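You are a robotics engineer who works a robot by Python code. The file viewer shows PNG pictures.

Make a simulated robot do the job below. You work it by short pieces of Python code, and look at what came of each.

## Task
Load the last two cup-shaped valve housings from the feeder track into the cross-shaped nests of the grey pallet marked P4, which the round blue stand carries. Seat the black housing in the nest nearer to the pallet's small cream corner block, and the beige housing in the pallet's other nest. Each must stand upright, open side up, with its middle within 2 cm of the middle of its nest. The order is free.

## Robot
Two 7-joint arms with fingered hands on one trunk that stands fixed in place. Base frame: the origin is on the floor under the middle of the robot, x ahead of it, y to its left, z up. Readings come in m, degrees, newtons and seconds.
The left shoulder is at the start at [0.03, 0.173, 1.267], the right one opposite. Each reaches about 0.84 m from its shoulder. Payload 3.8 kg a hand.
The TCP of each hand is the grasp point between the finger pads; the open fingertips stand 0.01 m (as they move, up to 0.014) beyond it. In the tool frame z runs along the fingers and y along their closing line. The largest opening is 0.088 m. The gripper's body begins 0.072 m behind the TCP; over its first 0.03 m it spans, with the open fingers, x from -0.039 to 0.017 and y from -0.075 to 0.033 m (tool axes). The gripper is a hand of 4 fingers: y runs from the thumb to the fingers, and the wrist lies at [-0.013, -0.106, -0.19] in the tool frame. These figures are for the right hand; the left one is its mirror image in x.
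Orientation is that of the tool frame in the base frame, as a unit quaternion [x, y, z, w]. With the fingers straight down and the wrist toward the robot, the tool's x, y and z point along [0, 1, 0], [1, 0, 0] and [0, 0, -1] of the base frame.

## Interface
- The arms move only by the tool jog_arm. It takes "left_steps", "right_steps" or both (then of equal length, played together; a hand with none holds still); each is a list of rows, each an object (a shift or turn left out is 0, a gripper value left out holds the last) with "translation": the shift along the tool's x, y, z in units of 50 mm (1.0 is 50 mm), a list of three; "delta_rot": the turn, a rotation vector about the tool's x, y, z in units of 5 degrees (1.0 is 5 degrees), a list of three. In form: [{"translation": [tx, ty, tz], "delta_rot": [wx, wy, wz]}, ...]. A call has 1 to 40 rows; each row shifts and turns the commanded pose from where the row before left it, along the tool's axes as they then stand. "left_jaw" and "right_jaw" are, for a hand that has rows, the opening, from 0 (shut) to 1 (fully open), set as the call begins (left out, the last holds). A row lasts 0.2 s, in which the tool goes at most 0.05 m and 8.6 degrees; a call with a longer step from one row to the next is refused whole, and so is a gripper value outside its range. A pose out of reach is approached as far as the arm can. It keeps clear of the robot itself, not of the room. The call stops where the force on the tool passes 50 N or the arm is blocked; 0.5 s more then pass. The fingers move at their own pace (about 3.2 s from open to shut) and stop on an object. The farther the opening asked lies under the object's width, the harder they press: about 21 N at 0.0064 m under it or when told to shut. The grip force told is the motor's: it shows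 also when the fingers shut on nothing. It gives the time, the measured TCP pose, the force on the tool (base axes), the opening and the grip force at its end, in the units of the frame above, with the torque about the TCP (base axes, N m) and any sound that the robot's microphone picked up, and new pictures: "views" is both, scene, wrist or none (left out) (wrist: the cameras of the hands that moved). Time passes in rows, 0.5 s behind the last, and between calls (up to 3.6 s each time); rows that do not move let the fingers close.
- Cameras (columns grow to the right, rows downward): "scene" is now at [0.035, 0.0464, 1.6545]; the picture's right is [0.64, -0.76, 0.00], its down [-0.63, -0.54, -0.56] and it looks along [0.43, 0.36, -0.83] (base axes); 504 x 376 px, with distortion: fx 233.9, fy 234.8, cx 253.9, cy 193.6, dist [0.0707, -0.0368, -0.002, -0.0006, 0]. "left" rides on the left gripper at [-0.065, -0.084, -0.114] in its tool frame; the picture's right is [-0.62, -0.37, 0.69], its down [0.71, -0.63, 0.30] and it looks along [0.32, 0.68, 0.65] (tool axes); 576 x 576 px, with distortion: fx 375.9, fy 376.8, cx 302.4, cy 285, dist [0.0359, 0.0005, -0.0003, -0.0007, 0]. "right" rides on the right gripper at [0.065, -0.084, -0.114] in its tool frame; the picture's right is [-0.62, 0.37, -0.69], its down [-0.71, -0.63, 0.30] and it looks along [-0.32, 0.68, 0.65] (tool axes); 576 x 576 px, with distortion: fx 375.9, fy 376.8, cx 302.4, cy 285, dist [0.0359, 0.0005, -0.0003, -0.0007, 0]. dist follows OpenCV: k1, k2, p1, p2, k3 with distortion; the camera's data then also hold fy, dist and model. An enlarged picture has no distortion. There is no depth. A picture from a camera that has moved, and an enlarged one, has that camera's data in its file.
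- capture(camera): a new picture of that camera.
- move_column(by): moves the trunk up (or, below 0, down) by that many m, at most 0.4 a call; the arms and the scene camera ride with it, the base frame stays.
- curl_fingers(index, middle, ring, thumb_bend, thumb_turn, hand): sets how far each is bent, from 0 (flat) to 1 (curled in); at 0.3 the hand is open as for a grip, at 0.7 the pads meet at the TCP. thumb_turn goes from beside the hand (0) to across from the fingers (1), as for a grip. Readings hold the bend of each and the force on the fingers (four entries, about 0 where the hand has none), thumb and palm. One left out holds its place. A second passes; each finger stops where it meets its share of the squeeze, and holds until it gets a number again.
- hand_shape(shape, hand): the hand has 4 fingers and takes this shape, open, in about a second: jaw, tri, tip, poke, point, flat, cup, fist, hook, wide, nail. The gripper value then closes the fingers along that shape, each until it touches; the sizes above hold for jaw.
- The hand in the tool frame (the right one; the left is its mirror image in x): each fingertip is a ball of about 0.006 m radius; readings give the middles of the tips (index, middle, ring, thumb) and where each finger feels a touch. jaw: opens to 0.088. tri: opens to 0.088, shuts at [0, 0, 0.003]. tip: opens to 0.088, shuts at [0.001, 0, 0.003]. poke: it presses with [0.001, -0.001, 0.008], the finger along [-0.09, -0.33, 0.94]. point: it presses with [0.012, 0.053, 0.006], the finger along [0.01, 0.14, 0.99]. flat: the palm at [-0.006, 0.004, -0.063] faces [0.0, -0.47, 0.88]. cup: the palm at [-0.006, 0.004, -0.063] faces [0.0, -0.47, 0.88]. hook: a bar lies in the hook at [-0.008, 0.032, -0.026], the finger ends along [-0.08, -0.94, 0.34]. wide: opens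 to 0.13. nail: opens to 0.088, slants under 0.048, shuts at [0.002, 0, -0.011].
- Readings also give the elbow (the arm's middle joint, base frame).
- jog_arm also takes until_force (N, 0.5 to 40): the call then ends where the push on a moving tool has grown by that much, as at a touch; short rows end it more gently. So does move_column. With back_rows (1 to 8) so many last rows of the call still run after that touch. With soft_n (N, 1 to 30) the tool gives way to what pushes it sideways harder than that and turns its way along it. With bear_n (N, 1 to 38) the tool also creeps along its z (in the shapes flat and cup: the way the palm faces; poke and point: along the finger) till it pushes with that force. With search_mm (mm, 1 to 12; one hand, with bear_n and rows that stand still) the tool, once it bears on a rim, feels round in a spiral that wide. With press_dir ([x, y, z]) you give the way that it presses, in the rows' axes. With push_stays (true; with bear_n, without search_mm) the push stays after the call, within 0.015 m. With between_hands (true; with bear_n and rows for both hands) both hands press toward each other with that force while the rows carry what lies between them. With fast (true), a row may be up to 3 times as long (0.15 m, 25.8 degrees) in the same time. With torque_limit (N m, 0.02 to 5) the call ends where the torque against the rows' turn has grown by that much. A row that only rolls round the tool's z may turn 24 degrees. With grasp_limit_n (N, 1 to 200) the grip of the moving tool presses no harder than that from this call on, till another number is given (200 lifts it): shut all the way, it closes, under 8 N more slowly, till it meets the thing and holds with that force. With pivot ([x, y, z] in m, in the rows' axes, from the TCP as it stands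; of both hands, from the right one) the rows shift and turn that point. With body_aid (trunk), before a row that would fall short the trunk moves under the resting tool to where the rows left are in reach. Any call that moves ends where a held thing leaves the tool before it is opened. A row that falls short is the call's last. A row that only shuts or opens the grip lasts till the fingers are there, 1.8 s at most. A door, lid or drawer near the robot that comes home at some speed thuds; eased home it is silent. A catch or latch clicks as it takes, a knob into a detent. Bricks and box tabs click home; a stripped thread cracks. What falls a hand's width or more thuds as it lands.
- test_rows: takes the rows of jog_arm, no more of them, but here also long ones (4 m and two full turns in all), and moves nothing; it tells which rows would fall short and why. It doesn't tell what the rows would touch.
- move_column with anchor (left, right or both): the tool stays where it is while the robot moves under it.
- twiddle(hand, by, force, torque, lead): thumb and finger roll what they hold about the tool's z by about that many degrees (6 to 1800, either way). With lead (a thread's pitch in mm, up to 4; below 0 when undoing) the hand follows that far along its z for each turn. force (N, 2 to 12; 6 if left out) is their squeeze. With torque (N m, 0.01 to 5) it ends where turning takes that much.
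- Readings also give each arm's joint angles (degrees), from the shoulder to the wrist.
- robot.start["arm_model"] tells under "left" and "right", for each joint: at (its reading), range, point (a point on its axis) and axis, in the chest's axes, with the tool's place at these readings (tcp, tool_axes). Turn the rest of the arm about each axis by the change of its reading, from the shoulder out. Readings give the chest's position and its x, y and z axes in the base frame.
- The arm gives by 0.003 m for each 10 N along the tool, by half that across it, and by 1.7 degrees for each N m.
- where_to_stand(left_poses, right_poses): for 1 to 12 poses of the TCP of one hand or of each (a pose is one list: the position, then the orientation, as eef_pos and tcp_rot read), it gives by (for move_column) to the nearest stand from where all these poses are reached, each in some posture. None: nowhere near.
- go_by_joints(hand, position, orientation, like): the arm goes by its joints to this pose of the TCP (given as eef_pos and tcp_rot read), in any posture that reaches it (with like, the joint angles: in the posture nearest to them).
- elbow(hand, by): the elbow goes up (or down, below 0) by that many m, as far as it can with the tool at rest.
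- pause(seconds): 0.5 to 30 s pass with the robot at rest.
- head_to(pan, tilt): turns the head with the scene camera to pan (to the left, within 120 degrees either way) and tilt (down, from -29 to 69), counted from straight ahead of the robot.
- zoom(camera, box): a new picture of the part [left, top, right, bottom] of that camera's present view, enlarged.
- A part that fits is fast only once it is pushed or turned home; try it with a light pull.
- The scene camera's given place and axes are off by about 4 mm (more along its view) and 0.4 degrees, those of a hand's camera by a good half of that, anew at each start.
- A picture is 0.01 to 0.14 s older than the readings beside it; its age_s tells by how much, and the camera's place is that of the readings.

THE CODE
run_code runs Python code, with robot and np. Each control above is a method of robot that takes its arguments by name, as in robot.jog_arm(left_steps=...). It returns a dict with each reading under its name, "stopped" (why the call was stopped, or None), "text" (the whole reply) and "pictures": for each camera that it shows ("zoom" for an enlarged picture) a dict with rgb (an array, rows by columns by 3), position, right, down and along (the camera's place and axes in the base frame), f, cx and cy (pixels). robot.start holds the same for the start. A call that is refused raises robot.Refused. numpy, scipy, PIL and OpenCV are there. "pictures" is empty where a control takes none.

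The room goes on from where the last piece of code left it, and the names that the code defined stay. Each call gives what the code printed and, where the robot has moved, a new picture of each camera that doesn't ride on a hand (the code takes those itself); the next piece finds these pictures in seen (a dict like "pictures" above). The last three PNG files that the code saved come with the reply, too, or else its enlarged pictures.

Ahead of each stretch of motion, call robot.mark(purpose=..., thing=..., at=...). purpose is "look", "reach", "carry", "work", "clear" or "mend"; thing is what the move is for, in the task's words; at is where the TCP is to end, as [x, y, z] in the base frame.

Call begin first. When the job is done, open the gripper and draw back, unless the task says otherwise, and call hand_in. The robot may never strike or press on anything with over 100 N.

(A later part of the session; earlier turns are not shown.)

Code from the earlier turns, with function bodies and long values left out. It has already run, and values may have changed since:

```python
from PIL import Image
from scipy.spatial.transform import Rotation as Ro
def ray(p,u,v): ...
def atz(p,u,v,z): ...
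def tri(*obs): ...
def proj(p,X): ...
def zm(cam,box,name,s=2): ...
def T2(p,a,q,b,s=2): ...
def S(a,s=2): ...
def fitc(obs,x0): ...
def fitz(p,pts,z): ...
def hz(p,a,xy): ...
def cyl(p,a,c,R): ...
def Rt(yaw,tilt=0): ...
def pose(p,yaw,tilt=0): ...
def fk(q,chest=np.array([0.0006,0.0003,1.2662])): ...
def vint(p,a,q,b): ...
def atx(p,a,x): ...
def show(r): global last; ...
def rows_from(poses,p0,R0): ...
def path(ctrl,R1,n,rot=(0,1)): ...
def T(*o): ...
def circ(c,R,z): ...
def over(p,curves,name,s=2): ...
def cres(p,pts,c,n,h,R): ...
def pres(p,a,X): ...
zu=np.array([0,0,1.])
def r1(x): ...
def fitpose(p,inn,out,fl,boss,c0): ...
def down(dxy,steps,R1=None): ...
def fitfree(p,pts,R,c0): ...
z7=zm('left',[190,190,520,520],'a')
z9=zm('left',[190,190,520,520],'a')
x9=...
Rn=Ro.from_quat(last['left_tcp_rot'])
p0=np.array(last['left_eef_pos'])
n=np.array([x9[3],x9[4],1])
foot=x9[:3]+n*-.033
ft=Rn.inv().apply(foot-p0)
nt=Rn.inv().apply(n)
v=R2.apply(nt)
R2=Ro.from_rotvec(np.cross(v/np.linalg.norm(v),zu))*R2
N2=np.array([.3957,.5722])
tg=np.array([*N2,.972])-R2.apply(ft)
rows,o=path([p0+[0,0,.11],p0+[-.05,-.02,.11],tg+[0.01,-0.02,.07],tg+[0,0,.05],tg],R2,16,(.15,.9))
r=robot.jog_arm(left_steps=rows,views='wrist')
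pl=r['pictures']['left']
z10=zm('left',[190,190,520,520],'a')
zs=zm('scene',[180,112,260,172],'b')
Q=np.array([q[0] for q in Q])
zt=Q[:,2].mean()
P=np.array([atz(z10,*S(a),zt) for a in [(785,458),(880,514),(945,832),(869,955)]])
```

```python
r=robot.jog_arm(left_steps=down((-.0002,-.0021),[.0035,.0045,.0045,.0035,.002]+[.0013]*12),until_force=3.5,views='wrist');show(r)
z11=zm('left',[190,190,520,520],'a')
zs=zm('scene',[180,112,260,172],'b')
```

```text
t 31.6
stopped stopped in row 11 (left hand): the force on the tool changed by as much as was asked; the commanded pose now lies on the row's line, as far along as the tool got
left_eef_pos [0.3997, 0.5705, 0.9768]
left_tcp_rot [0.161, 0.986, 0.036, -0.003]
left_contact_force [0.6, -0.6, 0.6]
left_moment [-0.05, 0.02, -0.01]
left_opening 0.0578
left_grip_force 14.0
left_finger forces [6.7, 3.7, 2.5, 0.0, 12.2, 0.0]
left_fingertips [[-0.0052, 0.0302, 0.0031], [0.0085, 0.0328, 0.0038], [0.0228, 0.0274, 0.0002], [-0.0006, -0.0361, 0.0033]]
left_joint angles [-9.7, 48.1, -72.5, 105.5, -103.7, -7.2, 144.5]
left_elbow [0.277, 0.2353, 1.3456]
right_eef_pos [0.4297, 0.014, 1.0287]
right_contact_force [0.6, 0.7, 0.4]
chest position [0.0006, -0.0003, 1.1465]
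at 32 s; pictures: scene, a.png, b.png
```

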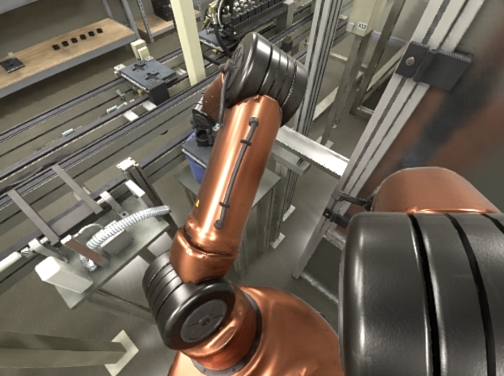

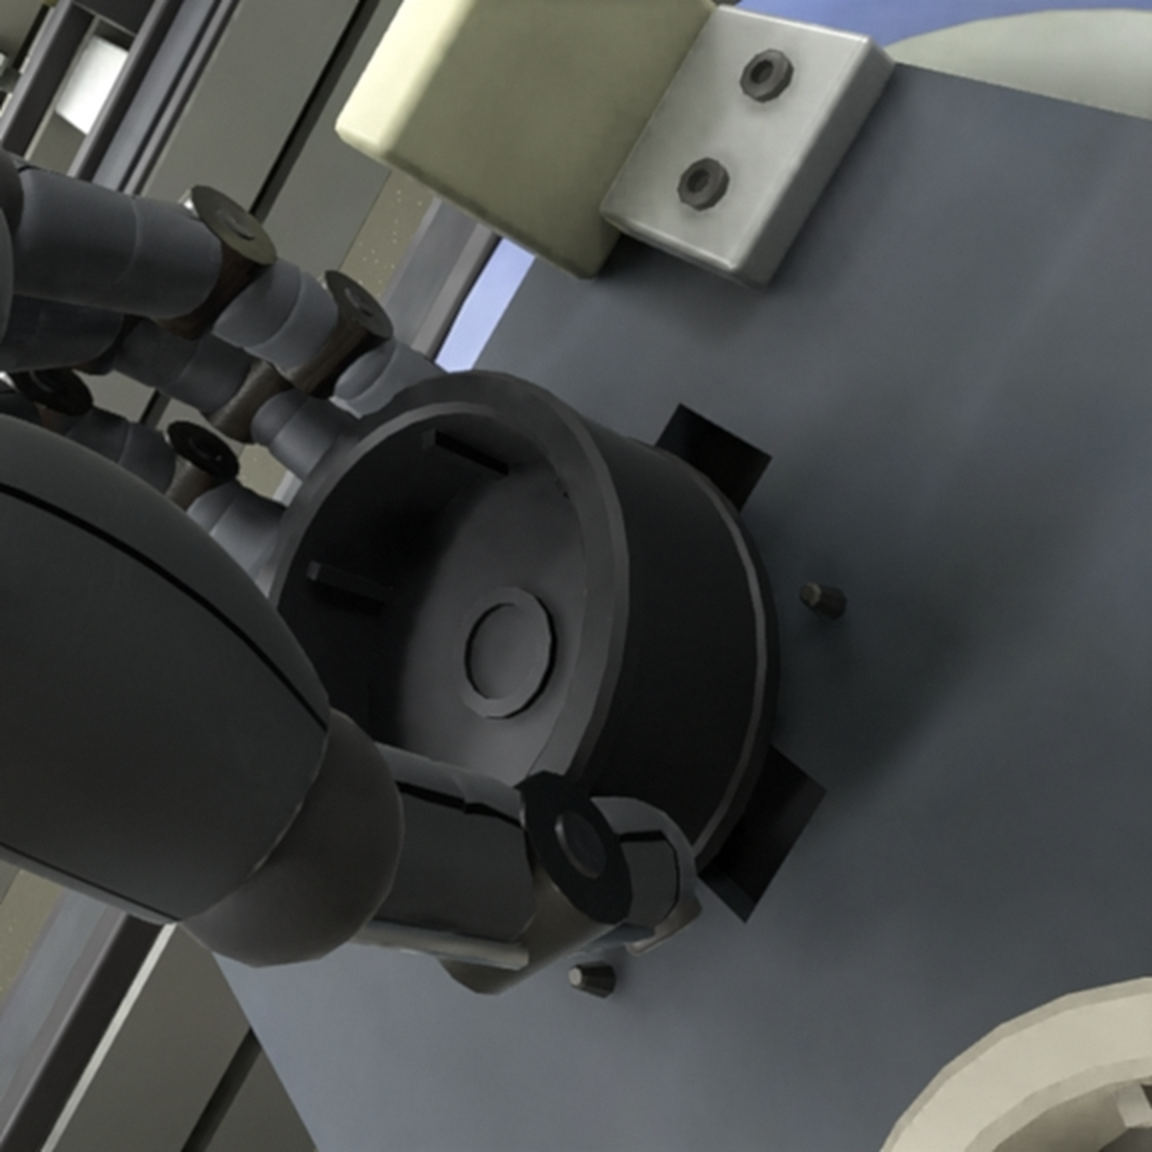

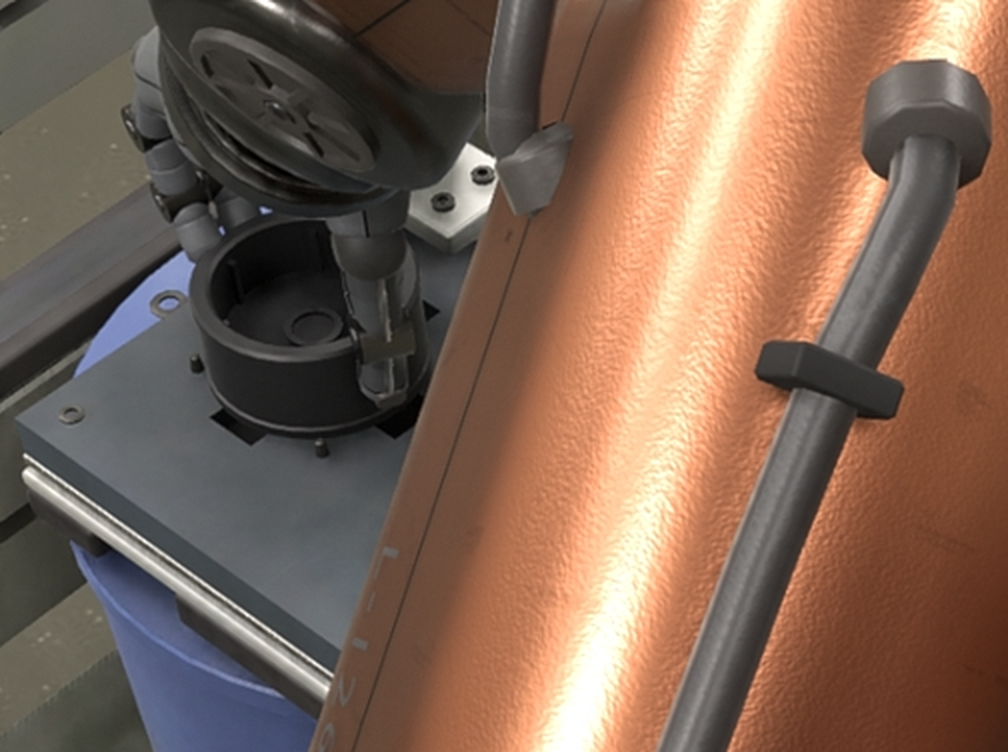

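```python
print('boss',T(z11,(508,653),zs,(315,326)))
print([T(z11,a,zs,b) for a,b in [((772,457),(439,310)),((746,923),(395,439))]])
tg=np.array([.375,.51,1.11])
robot.mark(purpose='clear',thing='black valve housing',at=tg.tolist())
r=robot.jog_arm(left_steps=[{}],left_jaw=0.86);show(r)
p0=np.array(last['left_eef_pos'])
rows,o=path([p0+[0,0,.06],p0+[0,0,.10],tg],Rt(60,3),10,(.3,1))
t=robot.test_rows(left_steps=rows)['text'];print(t)
if t.startswith('every') and max(r['left_finger forces'])<.5:
    r=robot.jog_arm(left_steps=rows,views='wrist');show(r)
z12=zm('left',[256,256,576,576],'a')
zs=zm('scene',[178,110,268,177],'b')
```

```text
boss (array([0.3946, 0.5712, 0.9653]), [0.0002, 0.0002])
[(array([0.4308, 0.5627, 0.9508]), [0.0004, 0.0004]), (array([0.3867, 0.535 , 0.9518]), [0.0006, 0.0006])]
t 32.5
stopped None
left_eef_pos [0.3999, 0.5707, 0.9763]
left_tcp_rot [0.161, 0.986, 0.036, -0.003]
left_contact_force [-0.6, 0.1, 0.1]
left_moment [0.03, -0.01, 0.01]
left_opening 0.0782
left_grip_force 0.2
left_finger forces [0.1, 0.1, 0.1, 0.0, 0.0, 0.1]
left_fingertips [[-0.0053, 0.0429, 0.003], [0.0085, 0.044, 0.0038], [0.0232, 0.0435, 0.0], [0.0001, -0.0458, 0.0031]]
left_joint angles [-9.6, 47.9, -72.2, 105.5, -103.6, -6.9, 144.3]
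left_elbow [0.281, 0.238, 1.3462]
right_eef_pos [0.4298, 0.0141, 1.0287]
right_contact_force [0.0, 0.1, 0.4]
chest position [0.0007, -0.0002, 1.1466]
every row is in reach
left fingertips at the last pose, as now bent (base frame): [[0.4, 0.545, 1.11], [0.389, 0.553, 1.11], [0.376, 0.559, 1.113], [0.352, 0.47, 1.105]]
t 34.9
stopped None
left_eef_pos [0.3742, 0.5113, 1.1108]
left_tcp_rot [0.258, 0.966, 0.029, 0.006]
left_contact_force [-0.3, -0.3, 0.4]
left_moment [-0.04, -0.02, 0.0]
left_opening 0.0755
left_grip_force 0.1
left_finger forces [0.0, 0.1, 0.0, 0.0, 0.0, 0.0]
left_fingertips [[-0.0045, 0.0444, 0.0029], [0.0085, 0.044, 0.0038], [0.0229, 0.0439, 0.0006], [-0.0004, -0.0438, 0.0026]]
left_joint angles [-39.6, 42.5, -103.8, 114.6, -118.9, -23.9, 145.7]
left_elbow [0.2141, 0.1563, 1.4118]
right_eef_pos [0.4298, 0.0142, 1.0287]
right_contact_force [-0.5, 0.0, 0.1]
chest position [0.0006, -0.0001, 1.1463]
at 35 s; pictures: scene, a.png, b.png
```

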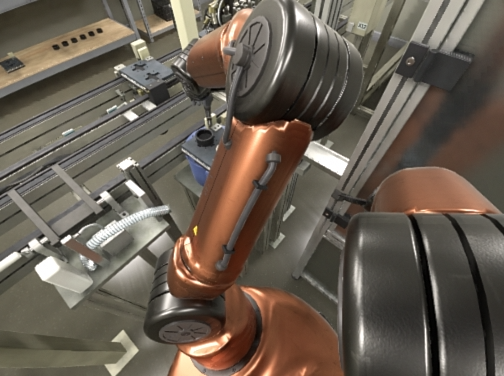

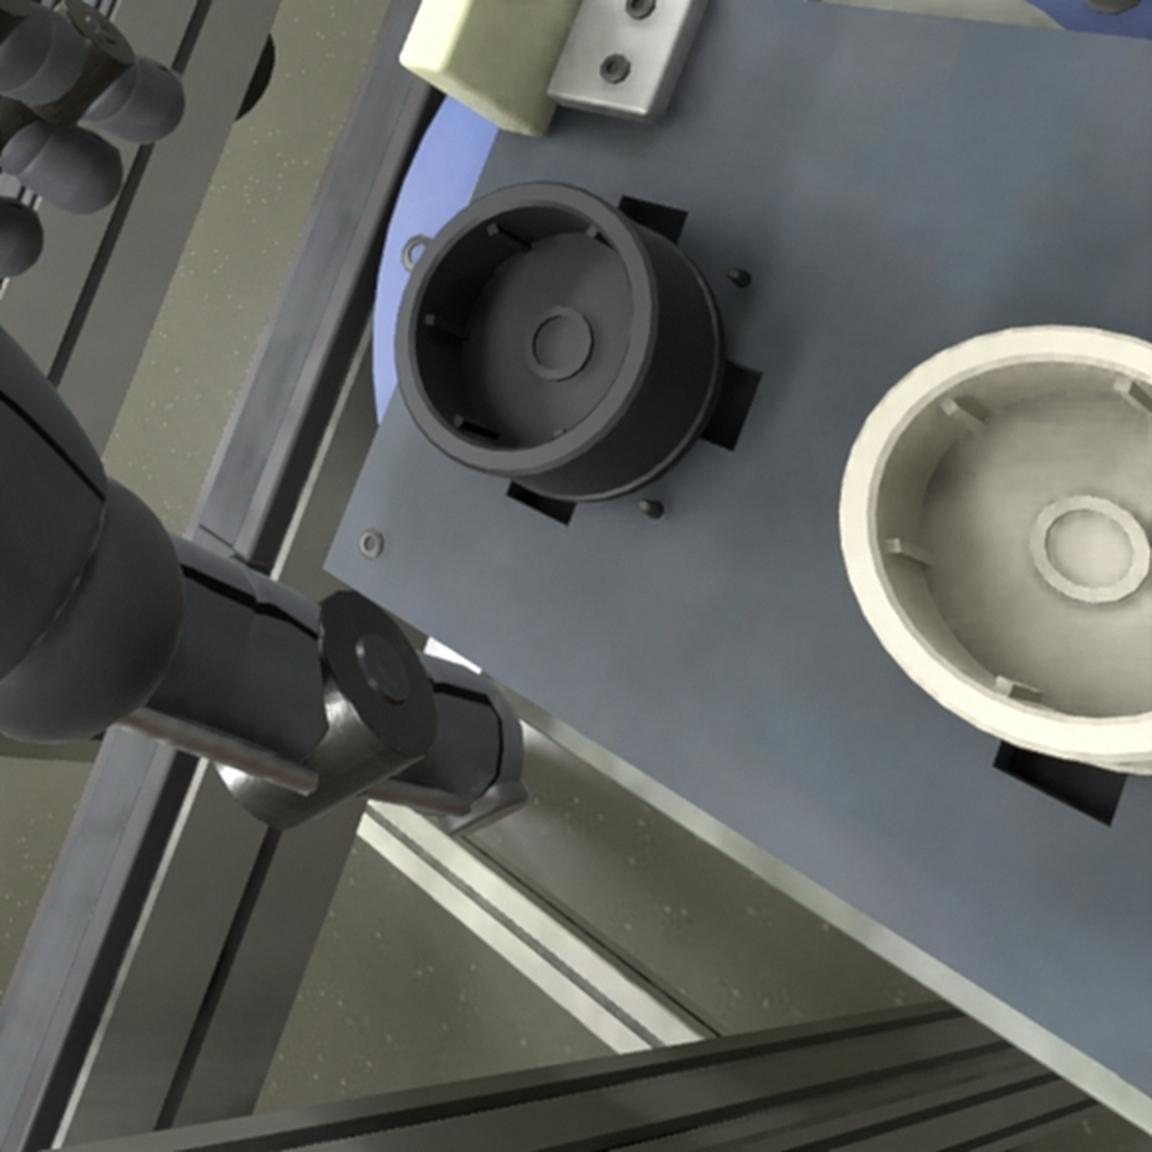

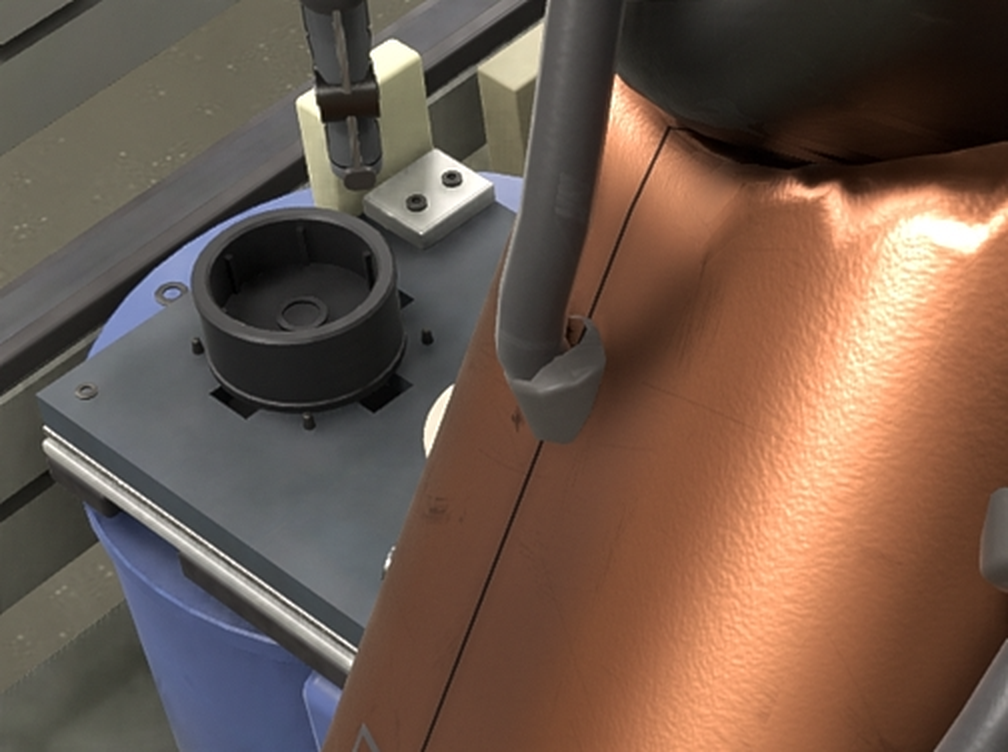

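```python
print('black',T(z12,(560,343),zs,(302,314)))
Q=np.array([T(z12,a,zs,b)[0] for a,b in [((763,372),(413,384)),((735,451),(375,412)),((569,526),(246,419)),((506,494),(209,395))]]);print('nest2',Q[:2,0].mean(),Q[2:,1].mean(),Q[:,2])
print('beige',T(z12,(1091,549),z7,(518,604)))
print('nest1 arm end',[atz(z12,*S(a),.950) for a in [(993,767),(1111,826)]])
_=fitpose(z12,[(408,340),(430,265),(490,212),(550,199),(615,235),(640,310),(615,395),(560,442),(500,450),(435,415)],[(395,340),(425,250),(490,195),(550,183),(625,220),(659,310),(630,410),(570,460),(500,474),(425,432)],[(705,280),(726,350),(705,430),(650,482),(590,501)],(560,343),[.395,.571,.984])
_=fitpose(z12,[(866,520),(890,435),(960,372),(1060,353),(1140,366),(890,605),(970,680),(1080,722)],[(839,520),(870,415),(950,348),(1060,325),(1140,337),(870,625),(960,715),(1080,760)],[],(1091,549),[.392,.47,.984])
```

```text
black (array([0.3935, 0.5701, 0.9667]), [0.0006, 0.0006])
nest2 0.3946113827925781 0.5697045341121455 [0.9529 0.9538 0.9541 0.9535]
beige (array([0.3927, 0.4708, 0.9652]), [0.0004, 0.0004])
nest1 arm end [array([0.3541, 0.4785, 0.95  ]), array([0.3544, 0.4616, 0.95  ])]
rim [0.3937 0.5702 0.984 ] tilt deg [ 1.6854 -1.4335] foot [0.3929 0.5708 0.9571] res 0.00096454093601488
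rim [0.3932 0.4701 0.9868] tilt deg [2.7657 0.8612] foot [0.3919 0.4697 0.9598] res 0.0004624688988750861
at 35 s; pictures: none, as the robot has not moved
```

Request:
hand_in()

```text
Handed in.
```

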